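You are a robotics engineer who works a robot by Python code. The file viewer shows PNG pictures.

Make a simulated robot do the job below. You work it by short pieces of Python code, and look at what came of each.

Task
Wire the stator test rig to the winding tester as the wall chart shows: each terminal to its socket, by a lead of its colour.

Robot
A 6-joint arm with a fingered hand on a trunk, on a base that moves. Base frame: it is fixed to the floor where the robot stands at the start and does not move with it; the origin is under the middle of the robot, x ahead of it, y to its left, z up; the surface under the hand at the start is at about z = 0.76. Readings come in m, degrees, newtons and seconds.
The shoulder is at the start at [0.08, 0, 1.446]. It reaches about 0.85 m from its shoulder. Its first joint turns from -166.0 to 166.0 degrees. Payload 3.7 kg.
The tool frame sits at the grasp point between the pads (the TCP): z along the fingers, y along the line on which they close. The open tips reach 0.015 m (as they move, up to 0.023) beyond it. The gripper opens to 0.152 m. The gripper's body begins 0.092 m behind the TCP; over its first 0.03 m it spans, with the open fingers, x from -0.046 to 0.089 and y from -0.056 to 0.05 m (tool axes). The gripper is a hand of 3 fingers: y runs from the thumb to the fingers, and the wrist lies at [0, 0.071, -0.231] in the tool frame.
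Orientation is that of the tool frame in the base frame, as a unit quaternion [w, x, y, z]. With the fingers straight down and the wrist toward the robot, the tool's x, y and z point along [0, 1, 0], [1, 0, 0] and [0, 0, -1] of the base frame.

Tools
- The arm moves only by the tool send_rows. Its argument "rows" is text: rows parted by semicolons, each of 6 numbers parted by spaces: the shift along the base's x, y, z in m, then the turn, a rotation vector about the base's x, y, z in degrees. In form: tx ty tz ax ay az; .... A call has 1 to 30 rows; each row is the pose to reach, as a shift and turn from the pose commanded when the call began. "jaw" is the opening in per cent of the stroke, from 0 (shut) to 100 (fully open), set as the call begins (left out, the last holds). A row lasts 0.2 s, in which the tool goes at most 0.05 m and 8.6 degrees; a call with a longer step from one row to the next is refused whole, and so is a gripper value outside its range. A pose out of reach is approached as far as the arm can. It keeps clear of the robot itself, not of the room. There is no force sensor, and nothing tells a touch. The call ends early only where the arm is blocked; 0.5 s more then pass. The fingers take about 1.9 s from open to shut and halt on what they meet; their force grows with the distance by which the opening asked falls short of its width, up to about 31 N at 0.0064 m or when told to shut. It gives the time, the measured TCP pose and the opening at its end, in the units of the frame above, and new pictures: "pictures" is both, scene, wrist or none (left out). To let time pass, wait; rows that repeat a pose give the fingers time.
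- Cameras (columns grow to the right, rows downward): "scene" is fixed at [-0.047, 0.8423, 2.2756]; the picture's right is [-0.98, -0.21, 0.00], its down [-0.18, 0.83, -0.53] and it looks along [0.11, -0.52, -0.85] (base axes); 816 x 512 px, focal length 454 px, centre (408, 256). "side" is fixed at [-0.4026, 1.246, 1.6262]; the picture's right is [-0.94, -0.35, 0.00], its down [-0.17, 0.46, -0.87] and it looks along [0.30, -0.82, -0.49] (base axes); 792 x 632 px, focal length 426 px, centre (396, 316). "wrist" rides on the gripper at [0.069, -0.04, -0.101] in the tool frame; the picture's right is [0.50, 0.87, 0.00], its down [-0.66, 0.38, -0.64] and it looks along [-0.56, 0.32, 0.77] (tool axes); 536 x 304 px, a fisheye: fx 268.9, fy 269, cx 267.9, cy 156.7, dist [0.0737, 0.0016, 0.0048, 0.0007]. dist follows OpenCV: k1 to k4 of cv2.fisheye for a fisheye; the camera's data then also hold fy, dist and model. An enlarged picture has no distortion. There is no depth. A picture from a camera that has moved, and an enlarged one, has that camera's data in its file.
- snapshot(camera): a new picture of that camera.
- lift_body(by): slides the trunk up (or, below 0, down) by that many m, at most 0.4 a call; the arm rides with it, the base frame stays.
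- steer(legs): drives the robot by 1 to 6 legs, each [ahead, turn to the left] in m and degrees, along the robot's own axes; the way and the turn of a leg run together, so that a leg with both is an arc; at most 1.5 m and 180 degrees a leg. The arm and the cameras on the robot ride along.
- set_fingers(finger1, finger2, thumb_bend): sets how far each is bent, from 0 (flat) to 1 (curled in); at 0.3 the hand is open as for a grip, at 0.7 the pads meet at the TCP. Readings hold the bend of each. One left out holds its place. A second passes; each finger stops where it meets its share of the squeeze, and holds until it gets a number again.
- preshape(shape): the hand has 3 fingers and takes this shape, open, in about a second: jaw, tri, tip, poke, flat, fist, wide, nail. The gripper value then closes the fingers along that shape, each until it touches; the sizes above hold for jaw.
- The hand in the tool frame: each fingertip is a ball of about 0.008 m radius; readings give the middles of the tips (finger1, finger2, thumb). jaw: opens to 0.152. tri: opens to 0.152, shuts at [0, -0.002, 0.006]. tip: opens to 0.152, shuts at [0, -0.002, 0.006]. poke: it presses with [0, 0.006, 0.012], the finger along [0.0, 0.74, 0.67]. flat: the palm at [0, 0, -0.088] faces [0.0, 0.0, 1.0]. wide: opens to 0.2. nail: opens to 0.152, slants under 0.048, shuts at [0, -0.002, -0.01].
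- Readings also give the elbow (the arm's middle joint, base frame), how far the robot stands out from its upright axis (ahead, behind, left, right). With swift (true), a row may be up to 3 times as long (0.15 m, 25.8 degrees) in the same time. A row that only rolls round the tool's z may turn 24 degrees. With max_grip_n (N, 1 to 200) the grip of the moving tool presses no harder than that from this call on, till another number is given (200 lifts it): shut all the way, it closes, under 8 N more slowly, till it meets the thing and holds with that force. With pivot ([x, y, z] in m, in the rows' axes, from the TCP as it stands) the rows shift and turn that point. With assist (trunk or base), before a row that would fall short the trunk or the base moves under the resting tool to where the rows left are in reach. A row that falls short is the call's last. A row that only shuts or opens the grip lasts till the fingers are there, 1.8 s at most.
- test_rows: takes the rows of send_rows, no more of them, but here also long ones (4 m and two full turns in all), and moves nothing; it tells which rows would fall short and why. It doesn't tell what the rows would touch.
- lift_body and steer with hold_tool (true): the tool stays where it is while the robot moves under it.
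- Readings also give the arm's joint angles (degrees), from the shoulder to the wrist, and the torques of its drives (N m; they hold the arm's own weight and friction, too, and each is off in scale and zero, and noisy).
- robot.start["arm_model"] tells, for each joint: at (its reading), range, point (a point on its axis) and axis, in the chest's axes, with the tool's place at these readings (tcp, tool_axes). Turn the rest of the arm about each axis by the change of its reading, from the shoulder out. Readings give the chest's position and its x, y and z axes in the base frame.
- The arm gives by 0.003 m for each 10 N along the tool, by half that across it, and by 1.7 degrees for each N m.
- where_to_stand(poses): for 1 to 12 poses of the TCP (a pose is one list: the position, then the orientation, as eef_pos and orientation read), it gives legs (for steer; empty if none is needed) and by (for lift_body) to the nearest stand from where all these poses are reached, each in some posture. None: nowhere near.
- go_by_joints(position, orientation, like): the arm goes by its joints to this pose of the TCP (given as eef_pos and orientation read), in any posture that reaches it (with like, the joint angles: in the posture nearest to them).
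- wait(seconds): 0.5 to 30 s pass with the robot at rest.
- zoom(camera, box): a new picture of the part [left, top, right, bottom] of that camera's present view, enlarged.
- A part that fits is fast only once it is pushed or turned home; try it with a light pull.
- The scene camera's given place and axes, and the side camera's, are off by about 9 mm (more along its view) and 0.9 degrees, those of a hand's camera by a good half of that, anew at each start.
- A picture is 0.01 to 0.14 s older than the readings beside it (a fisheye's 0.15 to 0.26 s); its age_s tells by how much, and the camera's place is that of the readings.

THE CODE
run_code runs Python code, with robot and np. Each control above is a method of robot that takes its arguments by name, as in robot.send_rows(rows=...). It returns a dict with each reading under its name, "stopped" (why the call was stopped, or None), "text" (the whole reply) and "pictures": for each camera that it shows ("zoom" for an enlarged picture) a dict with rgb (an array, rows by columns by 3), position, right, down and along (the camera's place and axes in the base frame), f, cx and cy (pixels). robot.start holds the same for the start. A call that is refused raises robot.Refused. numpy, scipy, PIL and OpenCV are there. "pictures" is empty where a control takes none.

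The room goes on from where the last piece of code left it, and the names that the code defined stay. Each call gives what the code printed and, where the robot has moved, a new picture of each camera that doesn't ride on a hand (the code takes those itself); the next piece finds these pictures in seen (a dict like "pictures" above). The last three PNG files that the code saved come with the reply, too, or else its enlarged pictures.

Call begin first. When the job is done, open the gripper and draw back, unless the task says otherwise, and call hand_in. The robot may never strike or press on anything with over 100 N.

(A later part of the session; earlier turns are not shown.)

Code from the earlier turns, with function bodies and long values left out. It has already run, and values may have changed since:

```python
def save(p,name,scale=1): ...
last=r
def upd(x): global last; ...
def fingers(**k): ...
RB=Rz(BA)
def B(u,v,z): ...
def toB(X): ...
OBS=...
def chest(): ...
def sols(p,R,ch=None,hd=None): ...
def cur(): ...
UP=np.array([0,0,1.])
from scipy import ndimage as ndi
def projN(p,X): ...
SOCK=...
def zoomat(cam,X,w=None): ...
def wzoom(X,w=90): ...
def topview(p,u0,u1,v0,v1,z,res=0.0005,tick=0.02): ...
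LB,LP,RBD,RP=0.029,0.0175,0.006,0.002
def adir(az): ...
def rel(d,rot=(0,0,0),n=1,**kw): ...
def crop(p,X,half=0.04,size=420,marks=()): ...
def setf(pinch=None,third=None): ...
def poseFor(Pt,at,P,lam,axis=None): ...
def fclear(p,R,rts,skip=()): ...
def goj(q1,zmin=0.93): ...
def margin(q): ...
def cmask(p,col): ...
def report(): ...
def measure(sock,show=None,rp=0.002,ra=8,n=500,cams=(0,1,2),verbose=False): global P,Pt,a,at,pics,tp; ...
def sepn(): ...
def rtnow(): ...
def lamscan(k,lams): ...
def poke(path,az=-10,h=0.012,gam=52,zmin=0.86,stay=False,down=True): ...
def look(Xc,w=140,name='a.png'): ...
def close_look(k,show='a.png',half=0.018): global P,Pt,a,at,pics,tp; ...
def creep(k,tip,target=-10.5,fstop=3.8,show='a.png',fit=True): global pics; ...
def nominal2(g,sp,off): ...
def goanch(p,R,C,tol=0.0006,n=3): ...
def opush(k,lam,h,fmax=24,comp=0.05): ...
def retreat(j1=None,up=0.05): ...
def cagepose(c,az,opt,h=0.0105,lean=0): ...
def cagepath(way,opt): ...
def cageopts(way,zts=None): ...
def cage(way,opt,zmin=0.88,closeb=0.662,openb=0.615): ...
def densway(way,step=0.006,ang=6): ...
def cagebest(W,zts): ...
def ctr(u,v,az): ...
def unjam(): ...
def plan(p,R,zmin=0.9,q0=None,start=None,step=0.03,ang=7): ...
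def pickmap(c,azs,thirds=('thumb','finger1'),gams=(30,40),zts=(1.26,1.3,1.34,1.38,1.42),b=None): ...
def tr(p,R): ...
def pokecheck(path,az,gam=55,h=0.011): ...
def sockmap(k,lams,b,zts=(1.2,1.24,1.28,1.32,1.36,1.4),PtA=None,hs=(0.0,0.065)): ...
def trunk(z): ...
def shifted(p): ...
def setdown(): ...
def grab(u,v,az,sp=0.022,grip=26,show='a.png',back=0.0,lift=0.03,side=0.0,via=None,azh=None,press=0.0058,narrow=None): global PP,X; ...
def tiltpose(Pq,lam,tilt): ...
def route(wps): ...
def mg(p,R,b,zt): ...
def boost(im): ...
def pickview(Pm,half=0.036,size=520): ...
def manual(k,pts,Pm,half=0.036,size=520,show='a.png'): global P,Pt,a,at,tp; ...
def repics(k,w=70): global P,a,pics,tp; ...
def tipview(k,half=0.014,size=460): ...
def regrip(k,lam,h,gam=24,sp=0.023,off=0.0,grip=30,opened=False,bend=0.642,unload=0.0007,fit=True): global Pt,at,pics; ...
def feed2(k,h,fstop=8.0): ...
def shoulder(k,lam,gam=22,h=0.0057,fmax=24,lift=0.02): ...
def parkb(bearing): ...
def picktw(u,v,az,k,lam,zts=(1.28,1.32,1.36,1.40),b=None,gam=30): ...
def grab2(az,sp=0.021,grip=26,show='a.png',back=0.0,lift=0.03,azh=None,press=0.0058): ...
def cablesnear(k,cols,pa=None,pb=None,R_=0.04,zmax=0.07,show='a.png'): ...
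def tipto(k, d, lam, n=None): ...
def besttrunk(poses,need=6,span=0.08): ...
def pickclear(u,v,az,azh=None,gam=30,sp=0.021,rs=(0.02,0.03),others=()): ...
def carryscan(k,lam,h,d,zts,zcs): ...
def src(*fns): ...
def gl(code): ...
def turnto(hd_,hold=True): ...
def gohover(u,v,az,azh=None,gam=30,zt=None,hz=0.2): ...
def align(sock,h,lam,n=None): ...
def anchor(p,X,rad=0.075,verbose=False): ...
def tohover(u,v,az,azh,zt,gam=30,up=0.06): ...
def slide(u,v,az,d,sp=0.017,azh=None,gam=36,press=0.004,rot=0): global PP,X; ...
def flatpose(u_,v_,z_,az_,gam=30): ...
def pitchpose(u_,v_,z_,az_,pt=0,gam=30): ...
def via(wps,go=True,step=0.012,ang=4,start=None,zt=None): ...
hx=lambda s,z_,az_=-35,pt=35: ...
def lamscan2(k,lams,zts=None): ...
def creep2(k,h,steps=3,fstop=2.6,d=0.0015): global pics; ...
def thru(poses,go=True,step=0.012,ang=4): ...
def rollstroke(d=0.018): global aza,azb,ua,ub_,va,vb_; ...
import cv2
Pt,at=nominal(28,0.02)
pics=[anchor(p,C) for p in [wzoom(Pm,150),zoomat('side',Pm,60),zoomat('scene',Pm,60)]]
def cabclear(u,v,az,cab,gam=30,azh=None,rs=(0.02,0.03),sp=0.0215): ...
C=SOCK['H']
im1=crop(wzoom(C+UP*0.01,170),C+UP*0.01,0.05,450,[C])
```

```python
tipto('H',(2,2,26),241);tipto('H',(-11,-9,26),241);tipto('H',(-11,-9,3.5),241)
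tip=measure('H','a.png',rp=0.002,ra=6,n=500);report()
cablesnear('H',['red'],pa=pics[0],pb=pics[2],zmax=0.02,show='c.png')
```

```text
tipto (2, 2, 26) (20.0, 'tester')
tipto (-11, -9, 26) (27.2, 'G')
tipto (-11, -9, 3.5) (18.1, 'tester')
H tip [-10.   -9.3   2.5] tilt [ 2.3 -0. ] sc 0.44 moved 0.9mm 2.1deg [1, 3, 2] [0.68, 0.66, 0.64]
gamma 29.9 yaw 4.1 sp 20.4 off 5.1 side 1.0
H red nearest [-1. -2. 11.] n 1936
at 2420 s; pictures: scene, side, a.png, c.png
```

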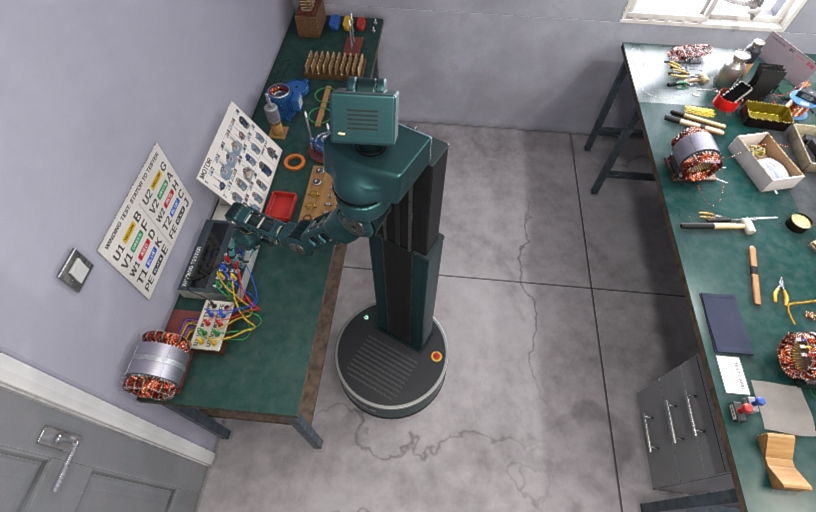

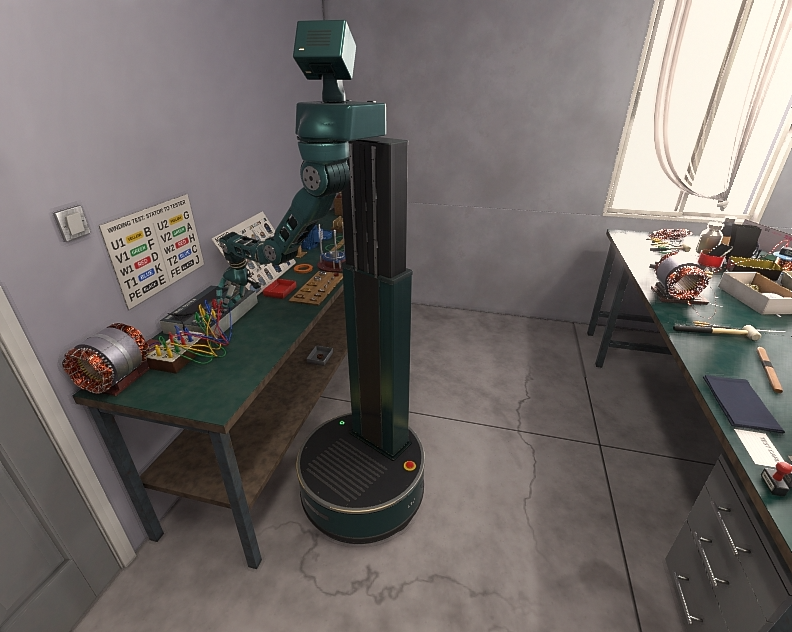

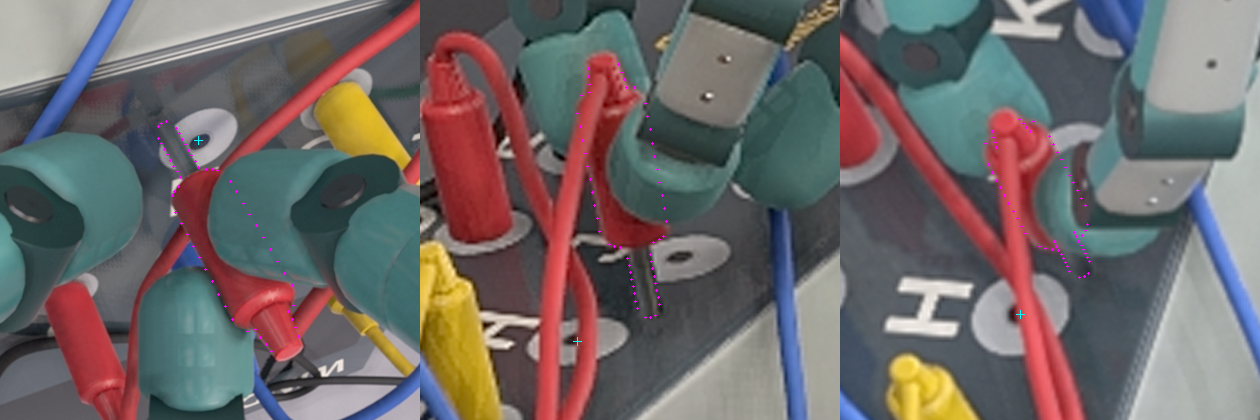

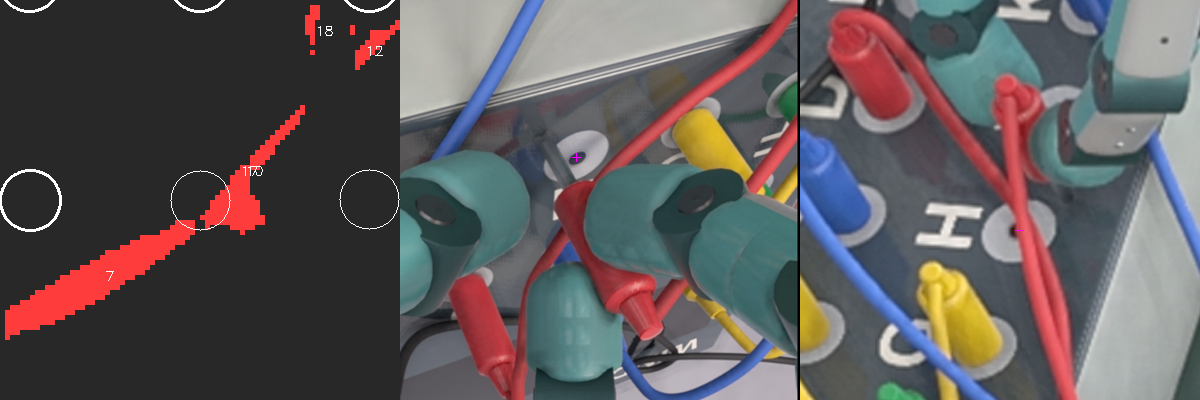

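```python
rel(B(0.012,0.010,0.0003),n=3);upd(robot.wait(seconds=0.5))
rel(B(0.014,0.010,0.0),n=3);upd(robot.wait(seconds=0.5));print(sepn(),last['bend'])
tip=measure('H','a.png',rp=0.002,ra=6,n=500)
im1=crop(pics[0],C+UP*0.01,0.05,450,[C])
tipto('H',(0,0,4),241)
tip=measure('H','b.png',rp=0.002,ra=6,n=500);report()
cablesnear('H',['red'],pa=pics[0],pb=pics[2],zmax=0.02,show='c.png')
```

```text
23.13676727635043 [0.68, 0.66, 0.64]
H tip [13.9  7.5  3.2] tilt [-1.5 -4. ] sc 0.38 moved 1.5mm 5.5deg [1, 3, 2] [0.68, 0.66, 0.64]
tipto (0, 0, 4) (7.9, 'G')
H tip [1.7 2.2 3.5] tilt [1.3 1.7] sc 0.38 moved 1.4mm 2.5deg [3, 2, 1] [0.68, 0.66, 0.64]
gamma 32.7 yaw 5.1 sp 20.1 off 6.2 side -0.5
H red nearest [ 4.  3. 16.] n 552
at 2425 s; pictures: scene, side, a.png, b.png, c.png
```

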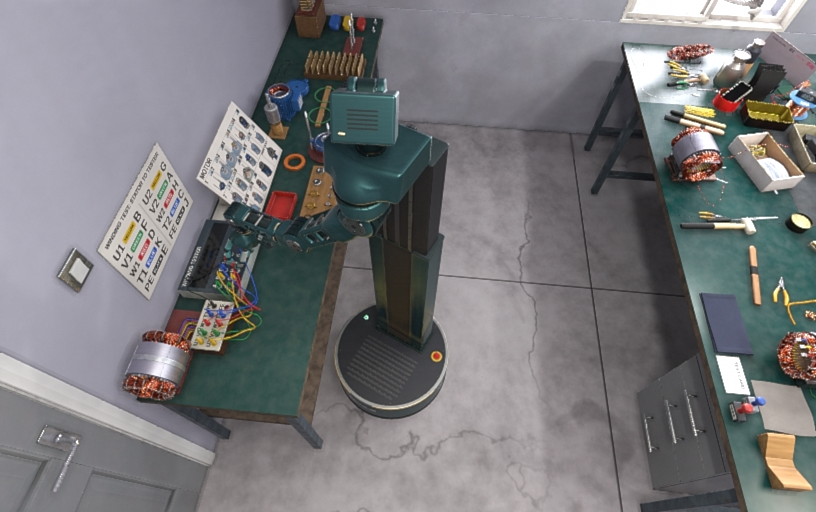

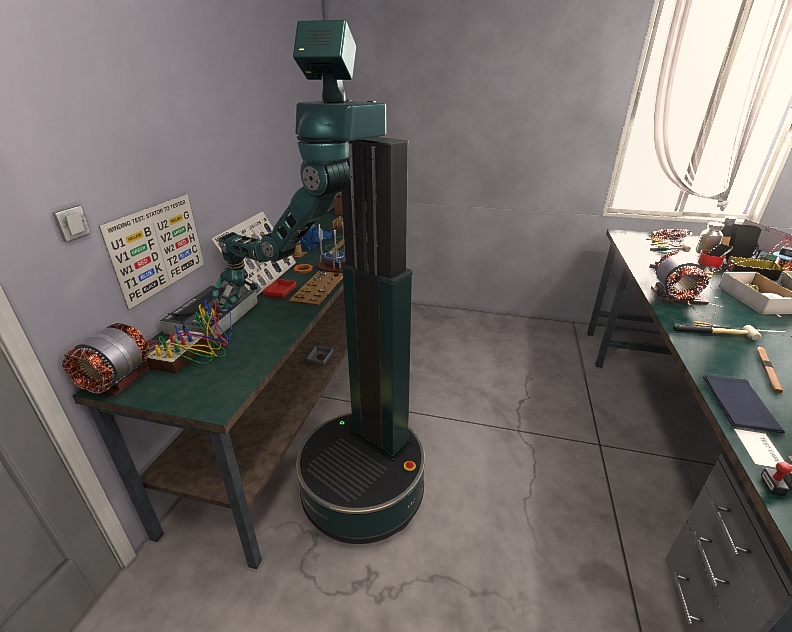

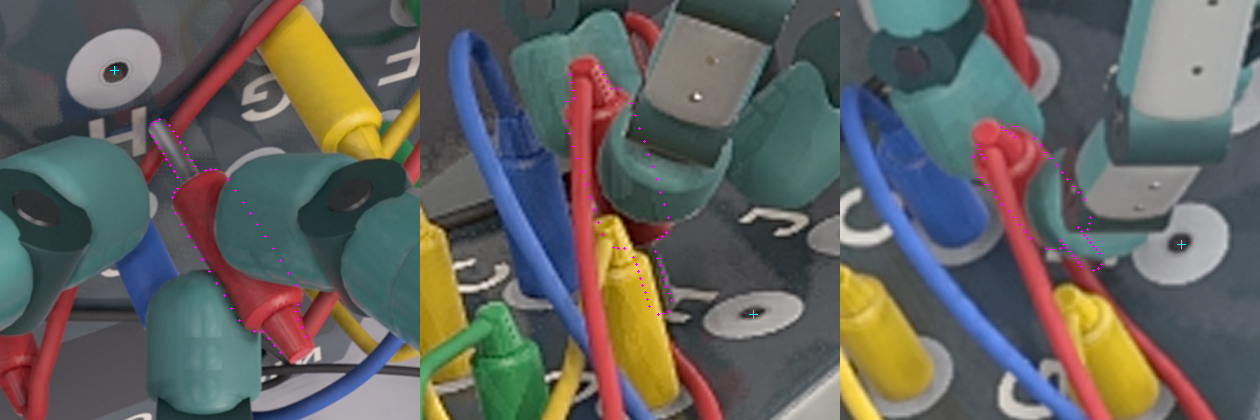

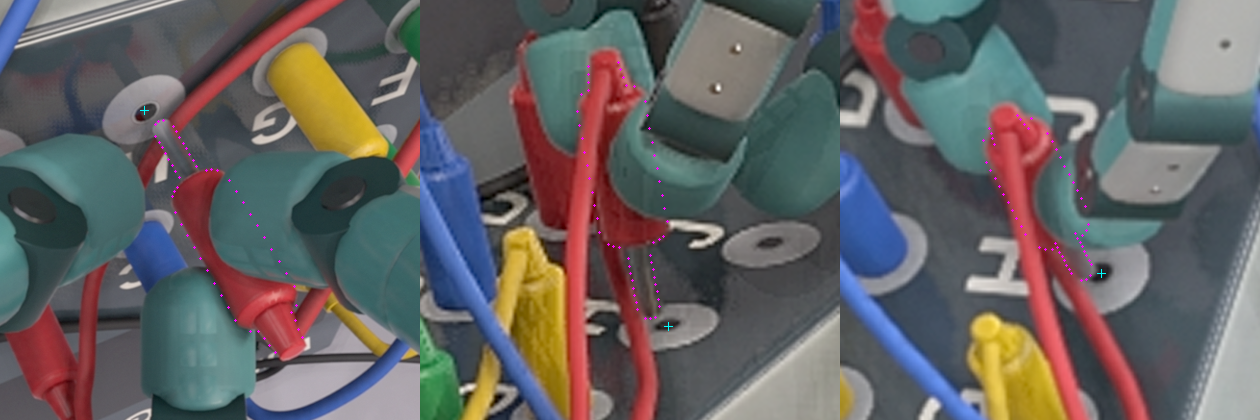

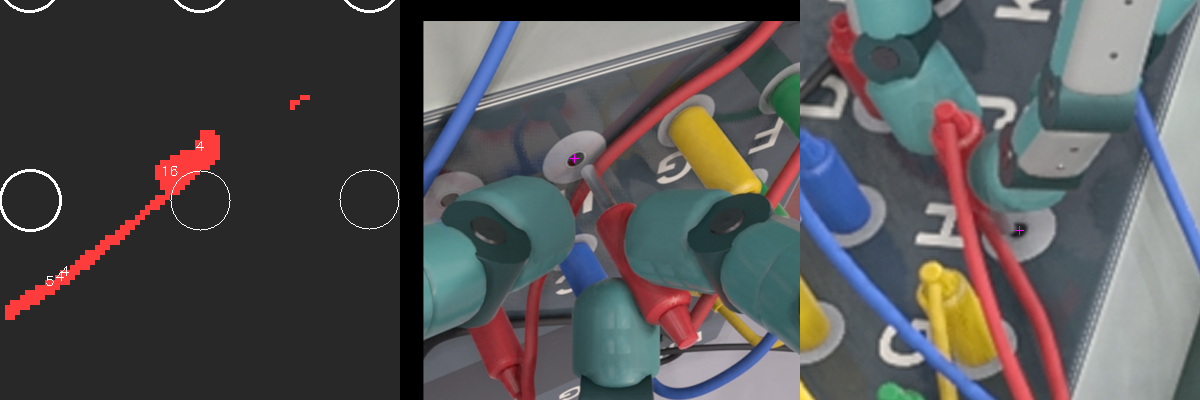

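```python
tipto('H',(-3,-3,4),241);tipto('H',(-3,-3,27),241);tipto('H',(-14,-12,27),241)
tip=measure('H','b.png',rp=0.002,ra=6,n=500);report()
cablesnear('H',['red'],pa=pics[0],pb=pics[2],zmax=0.02,show='c.png')
```

```text
tipto (-3, -3, 4) (16.4, 'tester')
tipto (-3, -3, 27) (18.0, 'tester')
tipto (-14, -12, 27) (30.2, 'K')
H tip [-15.7 -12.9  26.9] tilt [1.1 0.4] sc 0.44 moved 1.3mm 1.0deg [3, 5, 4] [0.68, 0.66, 0.64]
gamma 32.2 yaw 4.3 sp 20.3 off 5.6 side 1.0
H red nearest [-1. -1. 14.] n 1071
at 2430 s; pictures: scene, side, b.png, c.png
```

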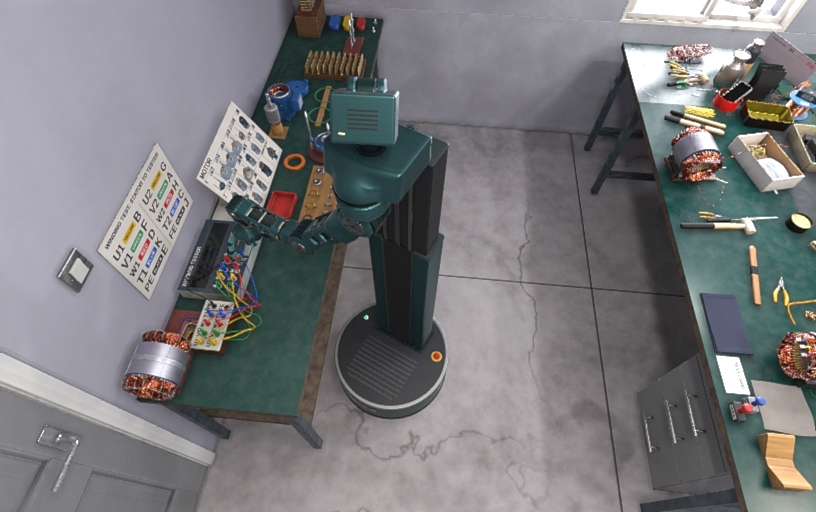

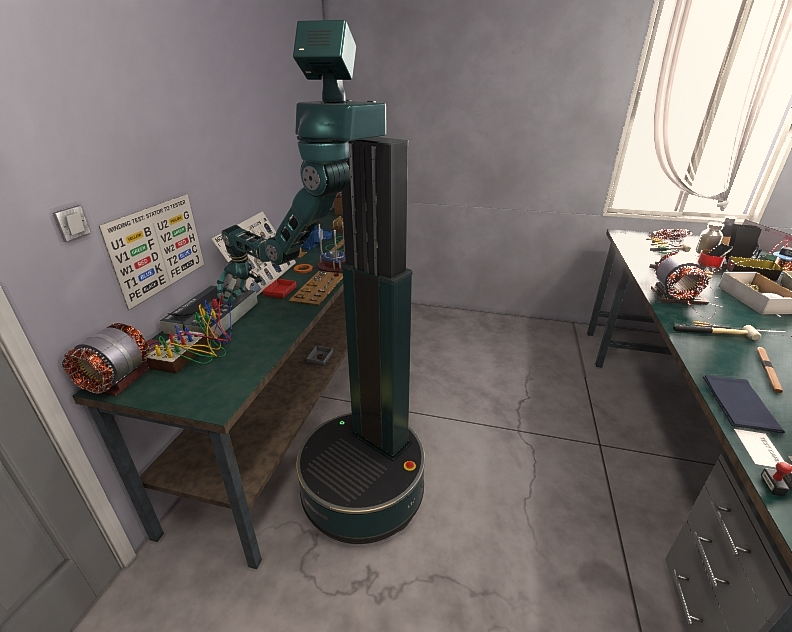

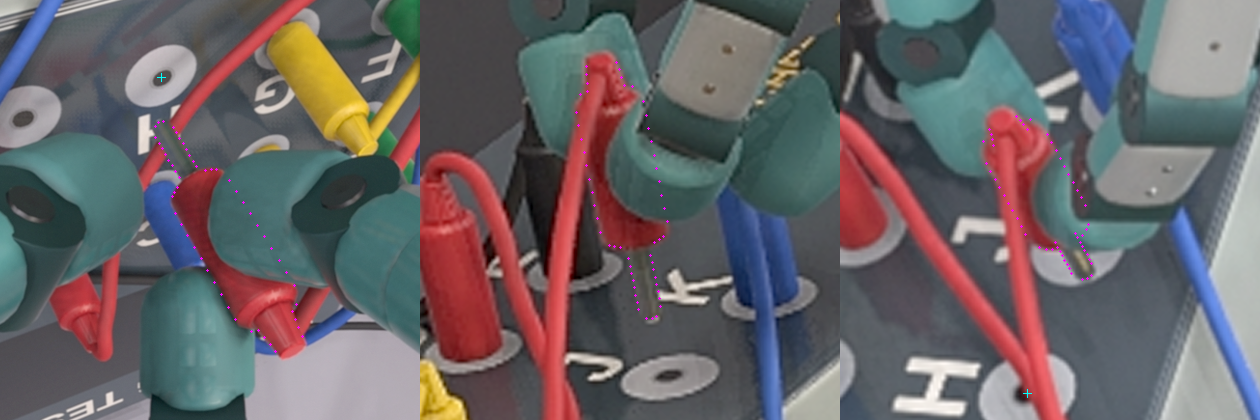

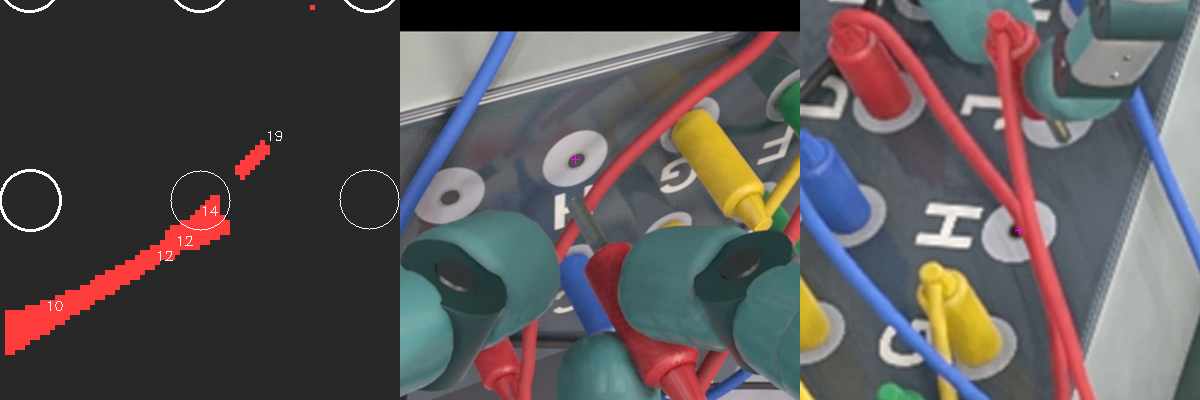

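```python
tipto('H',(7,5,27),241);tipto('H',(7,5,4),241)
for d in [(-10,-4,4),(-24,-12,4),(-36,-20,3)]: tipto('H',d,241)
print(sepn(),last['bend'])
tip=measure('H','a.png',rp=0.002,ra=6,n=500);report()
look(SOCK['H']+B(-0.03,0.03,0),110,'b.png')
```

```text
tipto (7, 5, 27) (26.5, 'G')
tipto (7, 5, 4) (14.1, 'G')
tipto (-10, -4, 4) (12.9, 'C')
tipto (-24, -12, 4) (16.9, 'tester')
tipto (-36, -20, 3) (21.4, 'tester')
23.13676727635043 [0.68, 0.66, 0.64]
H tip [-34.4 -19.9   4.2] tilt [0.5 0.2] sc 0.42 moved 0.9mm 0.6deg [1, 4, 5] [0.68, 0.66, 0.64]
gamma 31.6 yaw 4.1 sp 19.9 off 4.8 side 0.6
at 2439 s; pictures: scene, side, a.png, b.png
```

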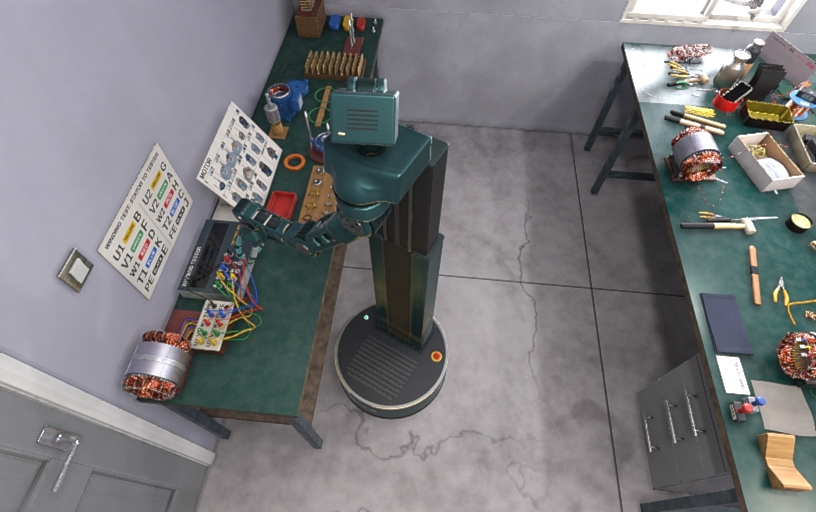

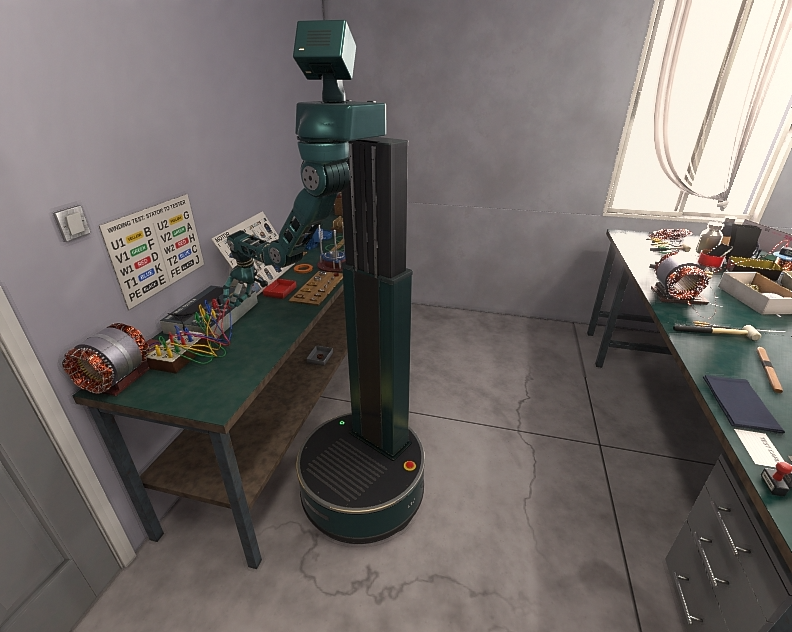

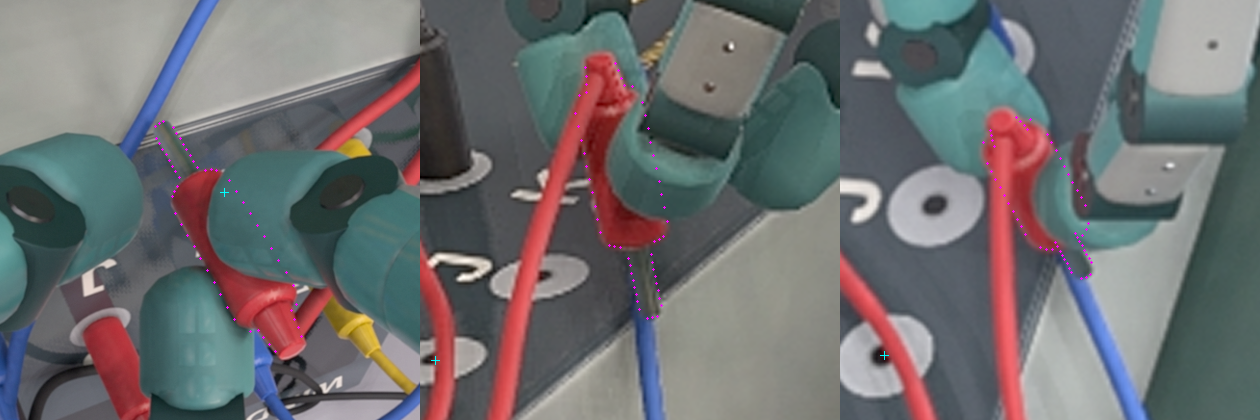

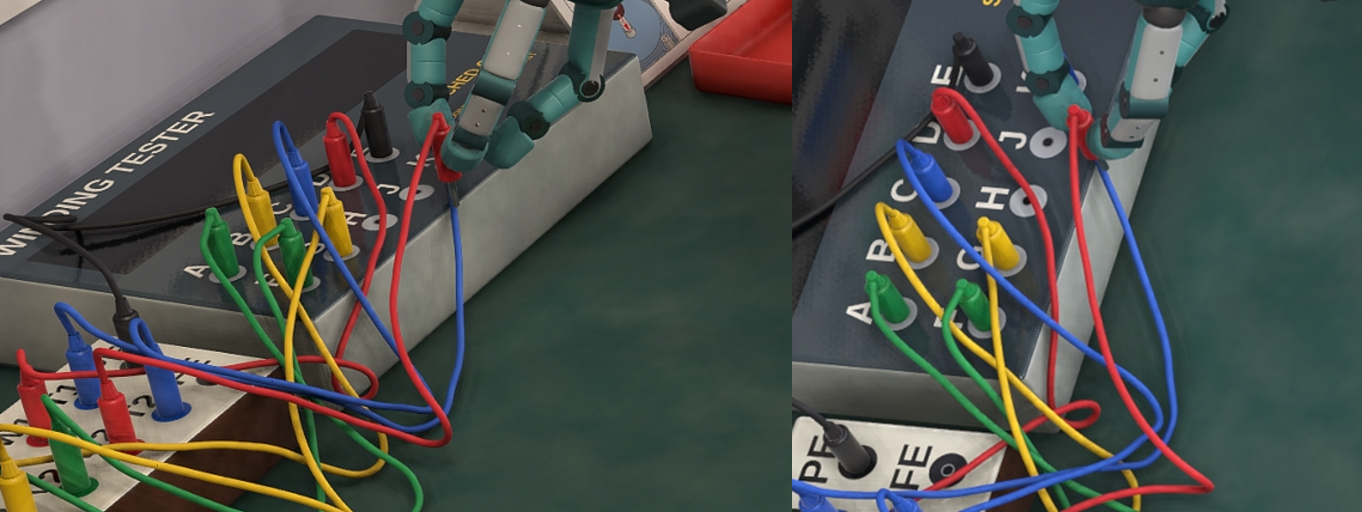

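```python
tipto('H',(-30,-16,28),241);tipto('H',(6,5,28),241);tipto('H',(6,5,3),241)
ims=[]
for d in [(-12,0,2.5),(-22,2,2.5),(-31,4,2.5)]:
    tipto('H',d,241);ims.append(crop(wzoom(C+B(*d)*0.001+UP*0.01,170),C+B(*d)*0.001+UP*0.005,0.04,400,[C]))
save(np.hstack(ims),'b.png')
tip=measure('H','a.png',rp=0.002,ra=6,n=500);report();print(toB(OBS['tester'][0]) if 0 else OBS['tester'],toB(C),RP)
```

```text
tipto (-30, -16, 28) (26.9, 'tester')
tipto (6, 5, 28) (26.7, 'G')
tipto (6, 5, 3) (13.4, 'G')
tipto (-12, 0, 2.5) (12.6, 'G')
tipto (-22, 2, 2.5) (15.5, 'tester')
tipto (-31, 4, 2.5) (20.1, 'tester')
H tip [-31.7   2.7   4.2] tilt [-5.4 -2. ] sc 0.19 moved 3.2mm 6.3deg [1, 3, 4] [0.71, 0.69, 0.64]
gamma 36.6 yaw 7.8 sp 16.6 off 8.9 side -0.3
([0.716, -0.17, 0.7], [0.95, 0.151, 0.819]) [0.7431 0.0533 0.8191] 0.002
at 2451 s; pictures: scene, side, b.png, a.png
```

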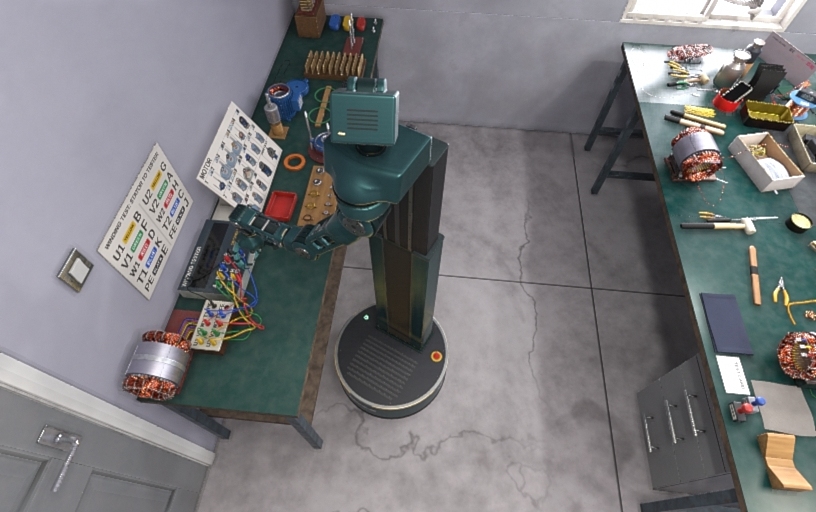

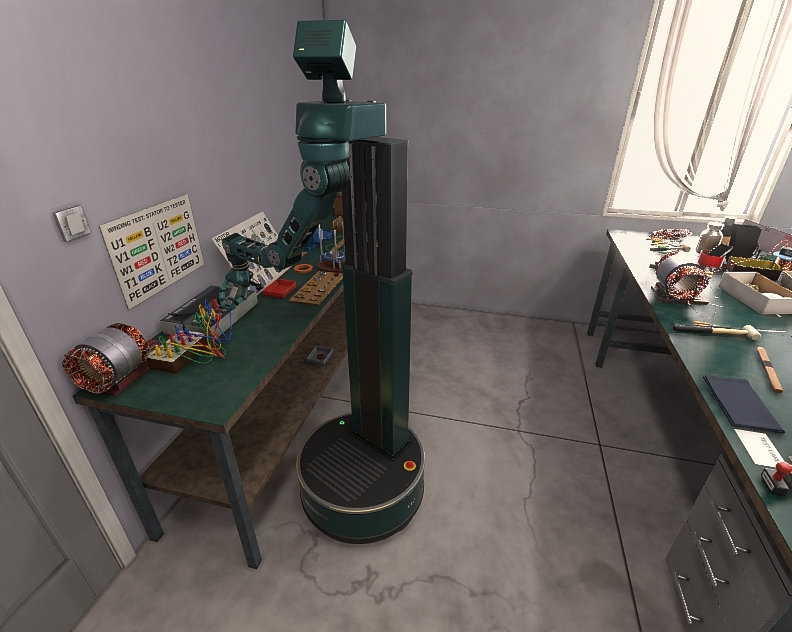

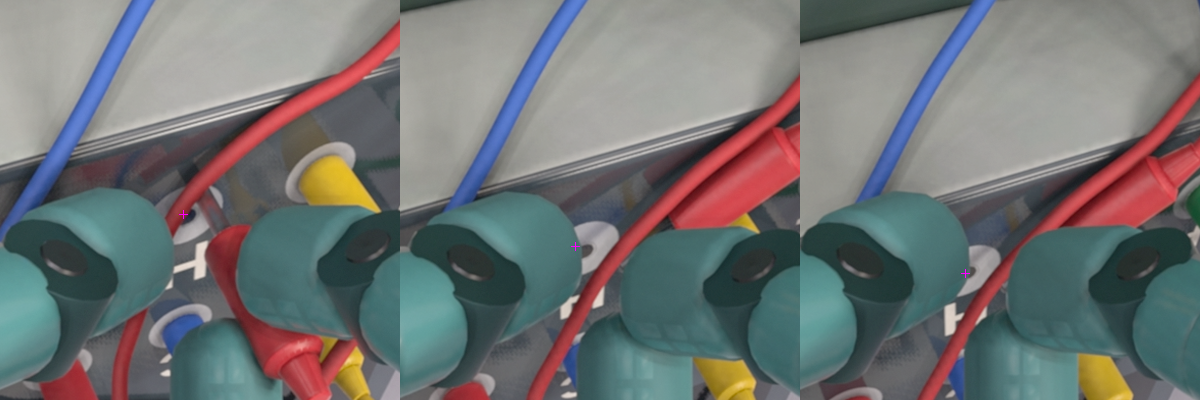

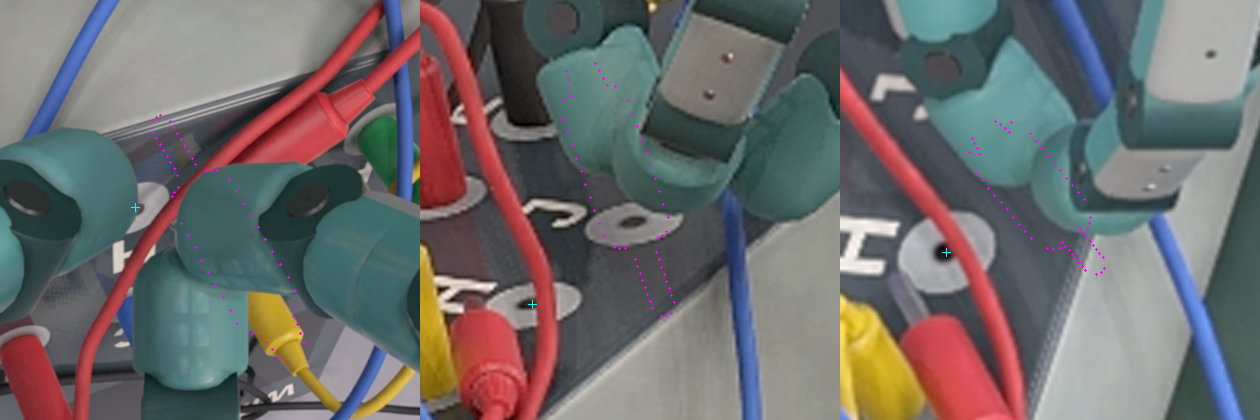

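```python
setf(0.644,0.64);rel(UP*0.03+B(-0.005,-0.005,0),n=3);upd(robot.wait(seconds=0.5))
pw=wzoom(C+B(-0.01,0.025,0),170)
upd(robot.lift_body(by=0.05));upd(robot.wait(seconds=0.5));parkb(-25)
pa=zoomat('side',C+B(-0.01,0.03,0),90);pb=zoomat('scene',C+B(-0.01,0.03,0),90)
save(np.hstack([topview(p,0.66,0.82,-0.03,0.17,0.825,0.0003) for p in (pa,pb)]),'a.png')
save(pw['rgb'],'b.png');look(C+B(-0.02,0.05,0),110,'c.png')
```

```text
at 2457 s; pictures: scene, side, a.png, b.png, c.png
```

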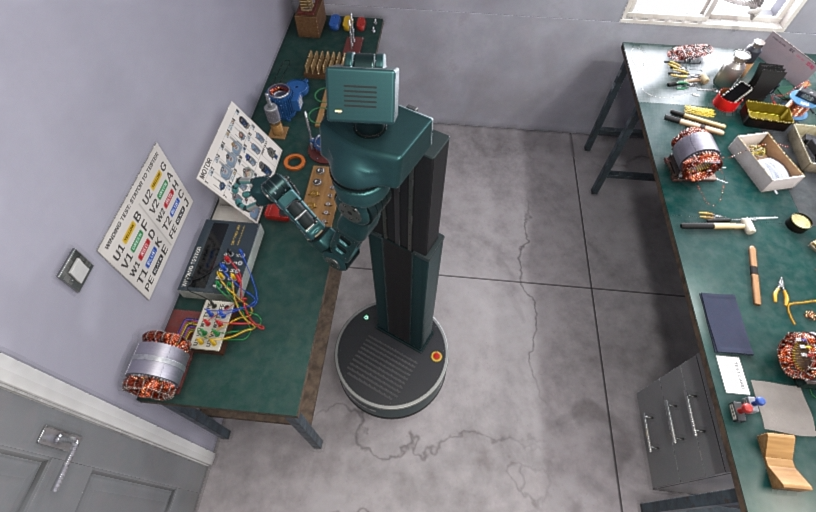

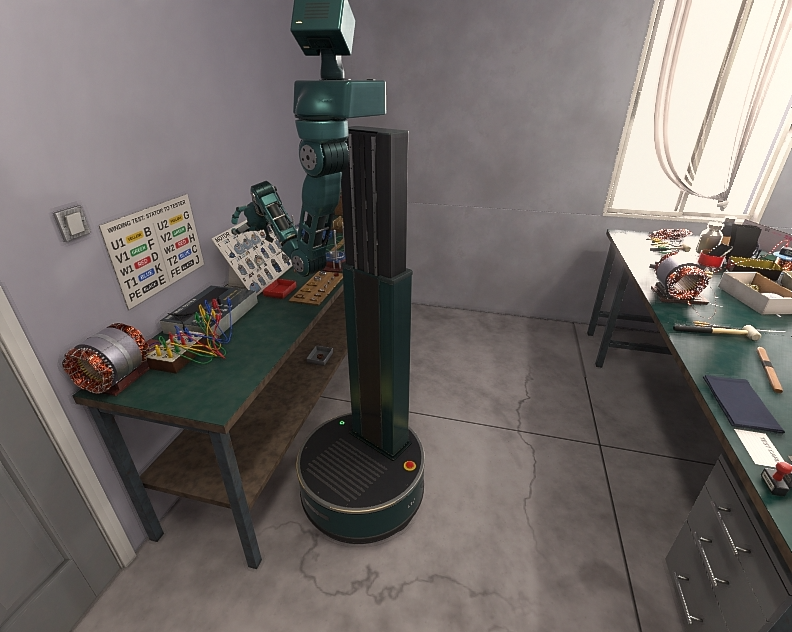

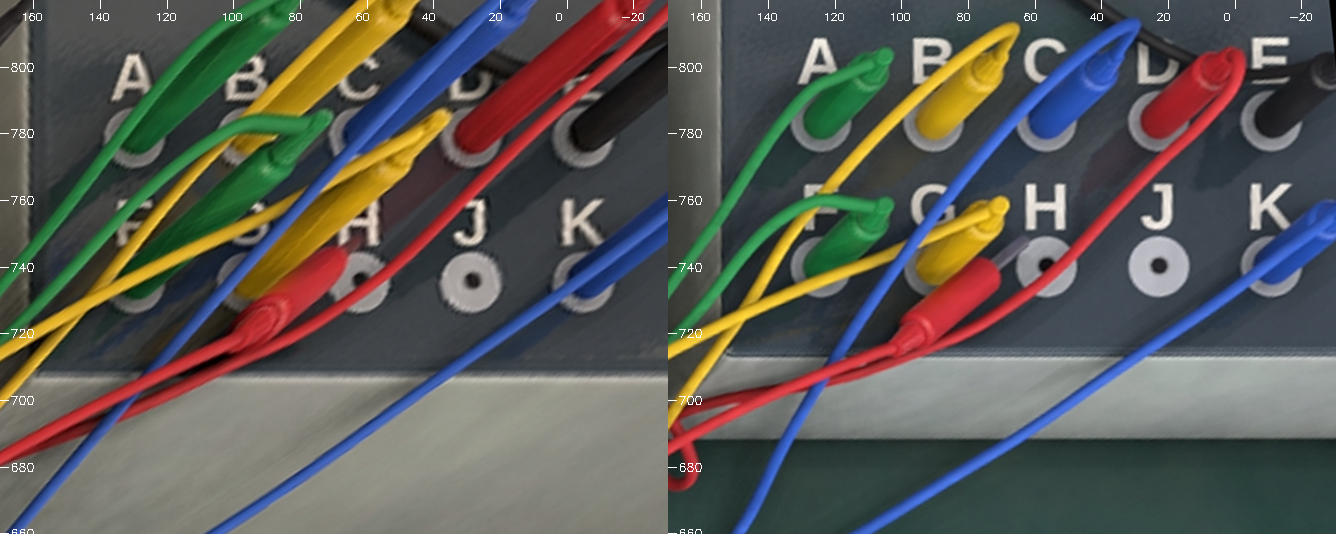

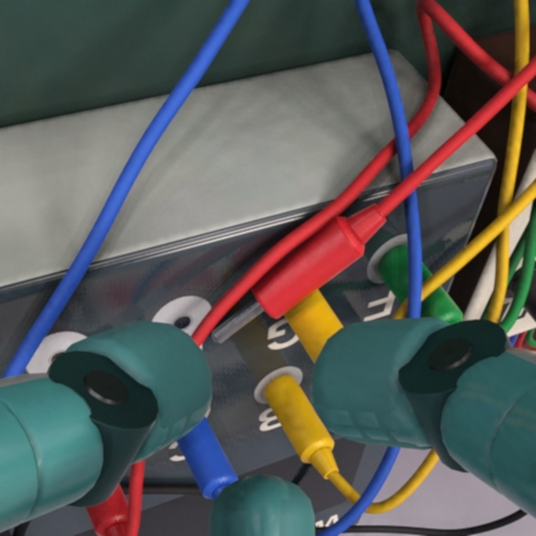

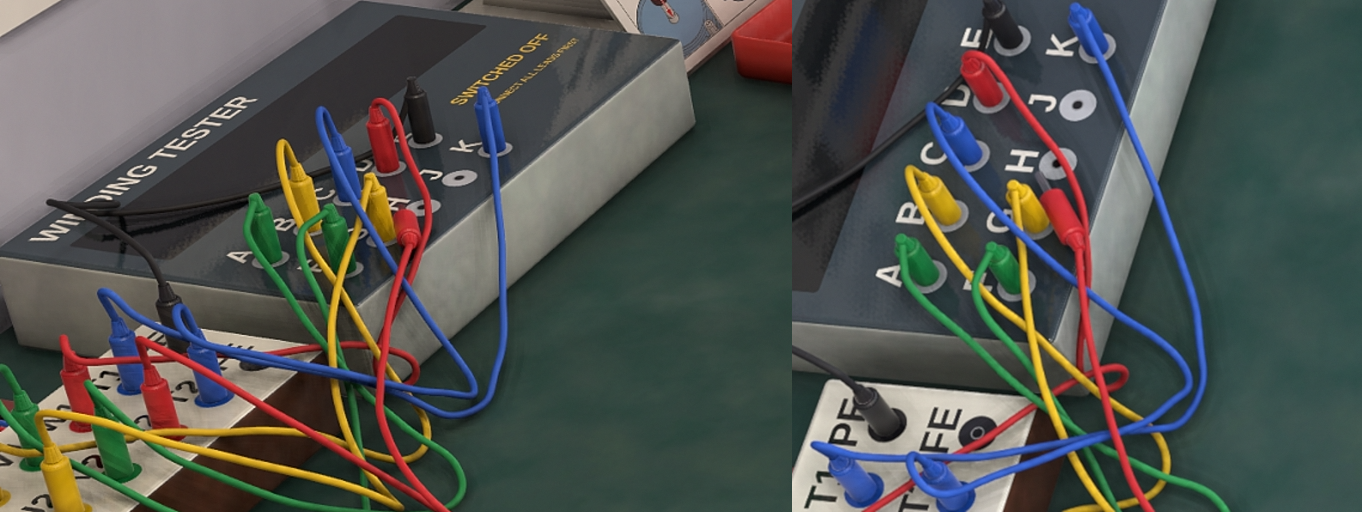

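```python
def vox(ps,col,lo,hi,res=0.0012,thr=0.45):
    ax=[np.arange(l,h_,res) for l,h_ in zip(lo,hi)];G=np.stack(np.meshgrid(*ax,indexing='ij'),-1).reshape(-1,3);W=G@RB.T
    s=np.full(len(G),9.0)
    for p in ps:
        idx=np.nonzero(s>thr)[0];s[idx]=np.minimum(s[idx],ndi.map_coordinates(cmask(p,col),projN(p,W[idx])[:,::-1].T,order=1))
    return G[s>thr]
COL={'red':(255,60,60),'green':(60,220,60),'yellow':(250,220,40),'blue':(70,110,255),'black':(200,200,200)}
def voxplot(D,lo,hi,k=4000,show='a.png'):
    lo=np.array(lo);hi=np.array(hi);sz=((hi-lo)*k).astype(int)+1
    top=np.full((sz[0],sz[1],3),30,np.uint8);fr=np.full((sz[2],sz[1],3),30,np.uint8);sd=np.full((sz[0],sz[2],3),30,np.uint8)
    allp=sorted([(g[2],tuple(g),c) for c,G in D.items() for g in G])
    for _,g,c in allp:
        i=((hi-np.array(g))*k).astype(int);sh=0.45+0.55*(g[2]-lo[2])/(hi[2]-lo[2]);cc=tuple(int(x*sh) for x in COL[c])
        cv2.circle(top,(i[1],i[0]),2,cc,-1);cv2.circle(fr,(i[1],i[2]),2,cc,-1);cv2.circle(sd,(i[2],i[0]),2,cc,-1)
    for im,(ax0,ax1) in ((top,(0,1)),(fr,(2,1)),(sd,(0,2))):
        for t in np.arange(np.ceil(lo[ax0]/0.02)*0.02,hi[ax0],0.02):
            y=int((hi[ax0]-t)*k);cv2.line(im,(0,y),(im.shape[1],y),(70,70,70),1);cv2.putText(im,'%d'%round(t*1000),(2,y-2),0,0.4,(255,255,255),1)
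        for t in np.arange(np.ceil(lo[ax1]/0.02)*0.02,hi[ax1],0.02):
            x=int((hi[ax1]-t)*k);cv2.line(im,(x,0),(x,im.shape[0]),(70,70,70),1);cv2.putText(im,'%d'%round(t*1000),(x+2,12),0,0.4,(255,255,255),1)
    out=np.zeros((sz[0]+sz[2]+6,sz[1]+sz[2]+6,3),np.uint8);out[:sz[0],:sz[1]]=top;out[-sz[2]:,:sz[1]]=fr;out[:sz[0],-sz[2]:]=sd;save(out,show)
Cm=C+B(-0.03,0.06,0)
ps3=[anchor(pw,C),anchor(zoomat('side',Cm,110),C),anchor(zoomat('scene',Cm,110),C)]
lo,hi=(0.64,0.02,0.76),(0.76,0.20,0.86)
D={c:vox(ps3,c,lo,hi) for c in ('red','blue','yellow','green')};voxplot(D,lo,hi)
```

```text
at 2457 s; pictures: a.png
```

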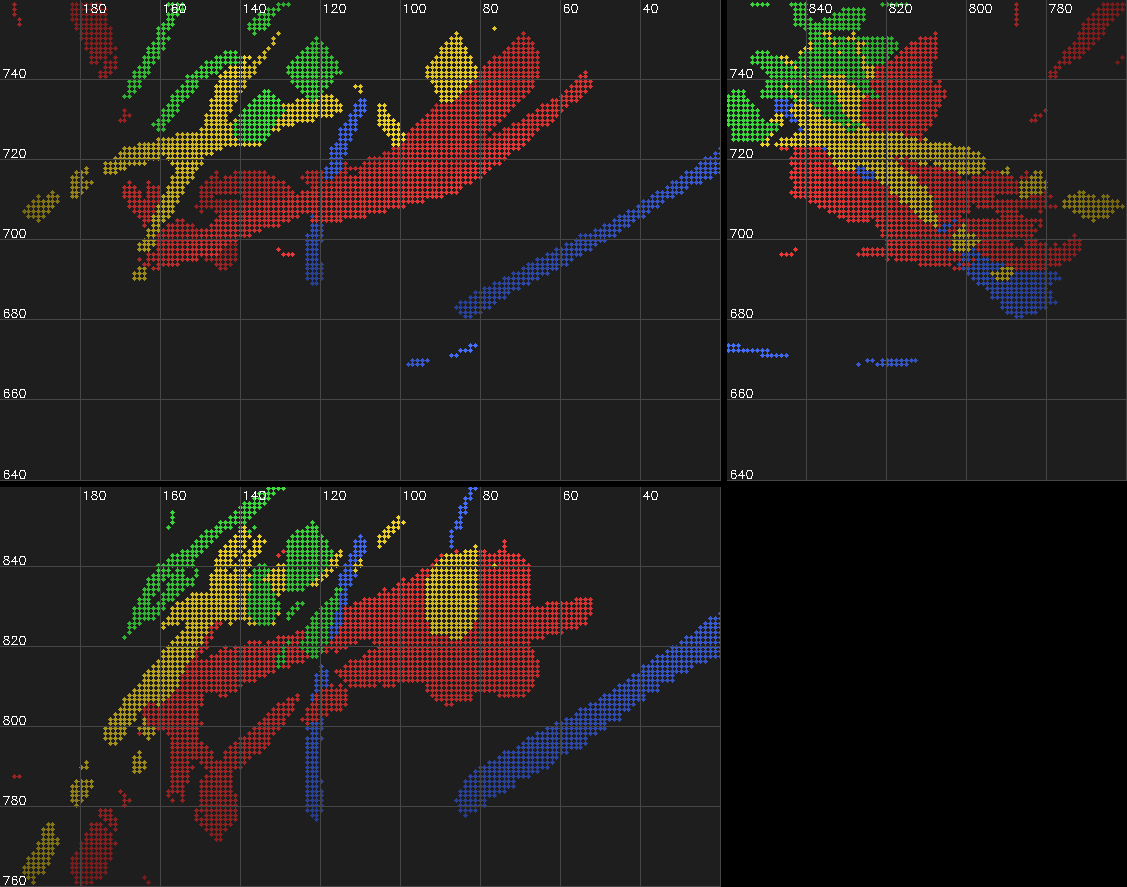

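```python
def downR(azy,tilt=0):
    # fingers down; tool y (thumb -> fingers) along bench azimuth azy; tilt turns the tool z toward +y
    y=adir(azy);z=-UP;t=np.radians(tilt);z2=z*np.cos(t)+y*np.sin(t);y2=y*np.cos(t)-z*np.sin(t);return np.array([np.cross(y2,z2),y2,z2]).T
for azy in (215,35):
  for tilt in (0,-15,15):
    for zt in (1.30,1.35,1.40,1.44):
        ch=np.r_[chest()[0][:2],zt]
        print(azy,tilt,zt,[[(q.round().astype(int).tolist(),round(margin(q))) for q in sols(B(0.675,0.18,z),downR(azy,tilt),ch,chest()[1]) if q[5]<0] for z in (0.80,0.95)])
```

```text
215 0 1.3 [[([68, 19, 0, 88, 24, -75, 142], 30)], [([68, 29, 0, 106, 24, -101, 154], 14)]]
215 0 1.35 [[([68, 19, 0, 78, 26, -65, 137], 35)], [([68, 25, 0, 102, 23, -93, 150], 22)]]
215 0 1.4 [[([68, 20, 0, 65, 29, -55, 131], 41)], [([68, 21, 0, 95, 24, -84, 146], 26)]]
215 0 1.44 [[([68, 23, 0, 50, 34, -45, 124], 30)], [([68, 19, 0, 89, 24, -77, 143], 29)]]
215 -15 1.3 [[([74, 11, 0, 94, 39, -65, 132], 40)], [([74, 21, 0, 115, 34, -89, 151], 21)]]
215 -15 1.35 [[([74, 11, 0, 83, 43, -57, 124], 48)], [([74, 16, 0, 109, 35, -81, 145], 27)]]
215 -15 1.4 [[([74, 12, 0, 70, 49, -48, 114], 50)], [([74, 13, 0, 102, 36, -73, 139], 33)]]
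215 -15 1.44 [[([74, 16, 0, 56, 58, -42, 102], 36)], [([74, 11, 0, 95, 38, -66, 134], 38)]]
215 15 1.3 [[([63, 28, 0, 74, 14, -82, 147], 25)], [([63, 37, 0, 93, 14, -108, 154], 7)]]
215 15 1.35 [[([63, 28, 0, 64, 14, -71, 145], 27)], [([63, 33, 0, 89, 14, -100, 152], 15)]]
215 15 1.4 [[([63, 31, 0, 48, 16, -59, 141], 28)], [([63, 30, 0, 83, 13, -91, 150], 22)]]
215 15 1.44 [[([63, 40, 0, 20, 21, -41, 133], 0)], [([63, 29, 0, 76, 13, -84, 148], 24)]]
35 0 1.3 [[], []]
35 0 1.35 [[], []]
35 0 1.4 [[], []]
35 0 1.44 [[], []]
35 -15 1.3 [[], []]
35 -15 1.35 [[], []]
35 -15 1.4 [[], []]
35 -15 1.44 [[], []]
35 15 1.3 [[], []]
35 15 1.35 [[([62, 32, 0, 58, -14, -111, -35], 4)], []]
35 15 1.4 [[([62, 36, 0, 39, -13, -96, -31], 19)], []]
35 15 1.44 [[], []]
at 2457 s; pictures: none, as the robot has not moved
```

```python
fingers(finger1=0.63,finger2=0.63,thumb_bend=0.63)
Rv=downR(215,-15)
q1=[q for q in sols(B(0.66,0.19,0.97),Rv) if q[5]<0][0];print(q1.round())
goj(q1);upd(robot.lift_body(by=-0.06));upd(robot.wait(seconds=0.5));print(toB(cur()[0]),chest())
Cm=B(0.68,0.17,0.80);pw=wzoom(Cm,200);save(pw['rgb'],'b.png')
look(Cm,110,'c.png')
```

```text
[ 73.   9.   0. 103.  36. -70. 138.]
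[0.6622 0.1911 0.9093] (array([0.1694, 0.1083, 1.38  ]), 71.54874462799363)
at 2467 s; pictures: scene, side, b.png, c.png
```

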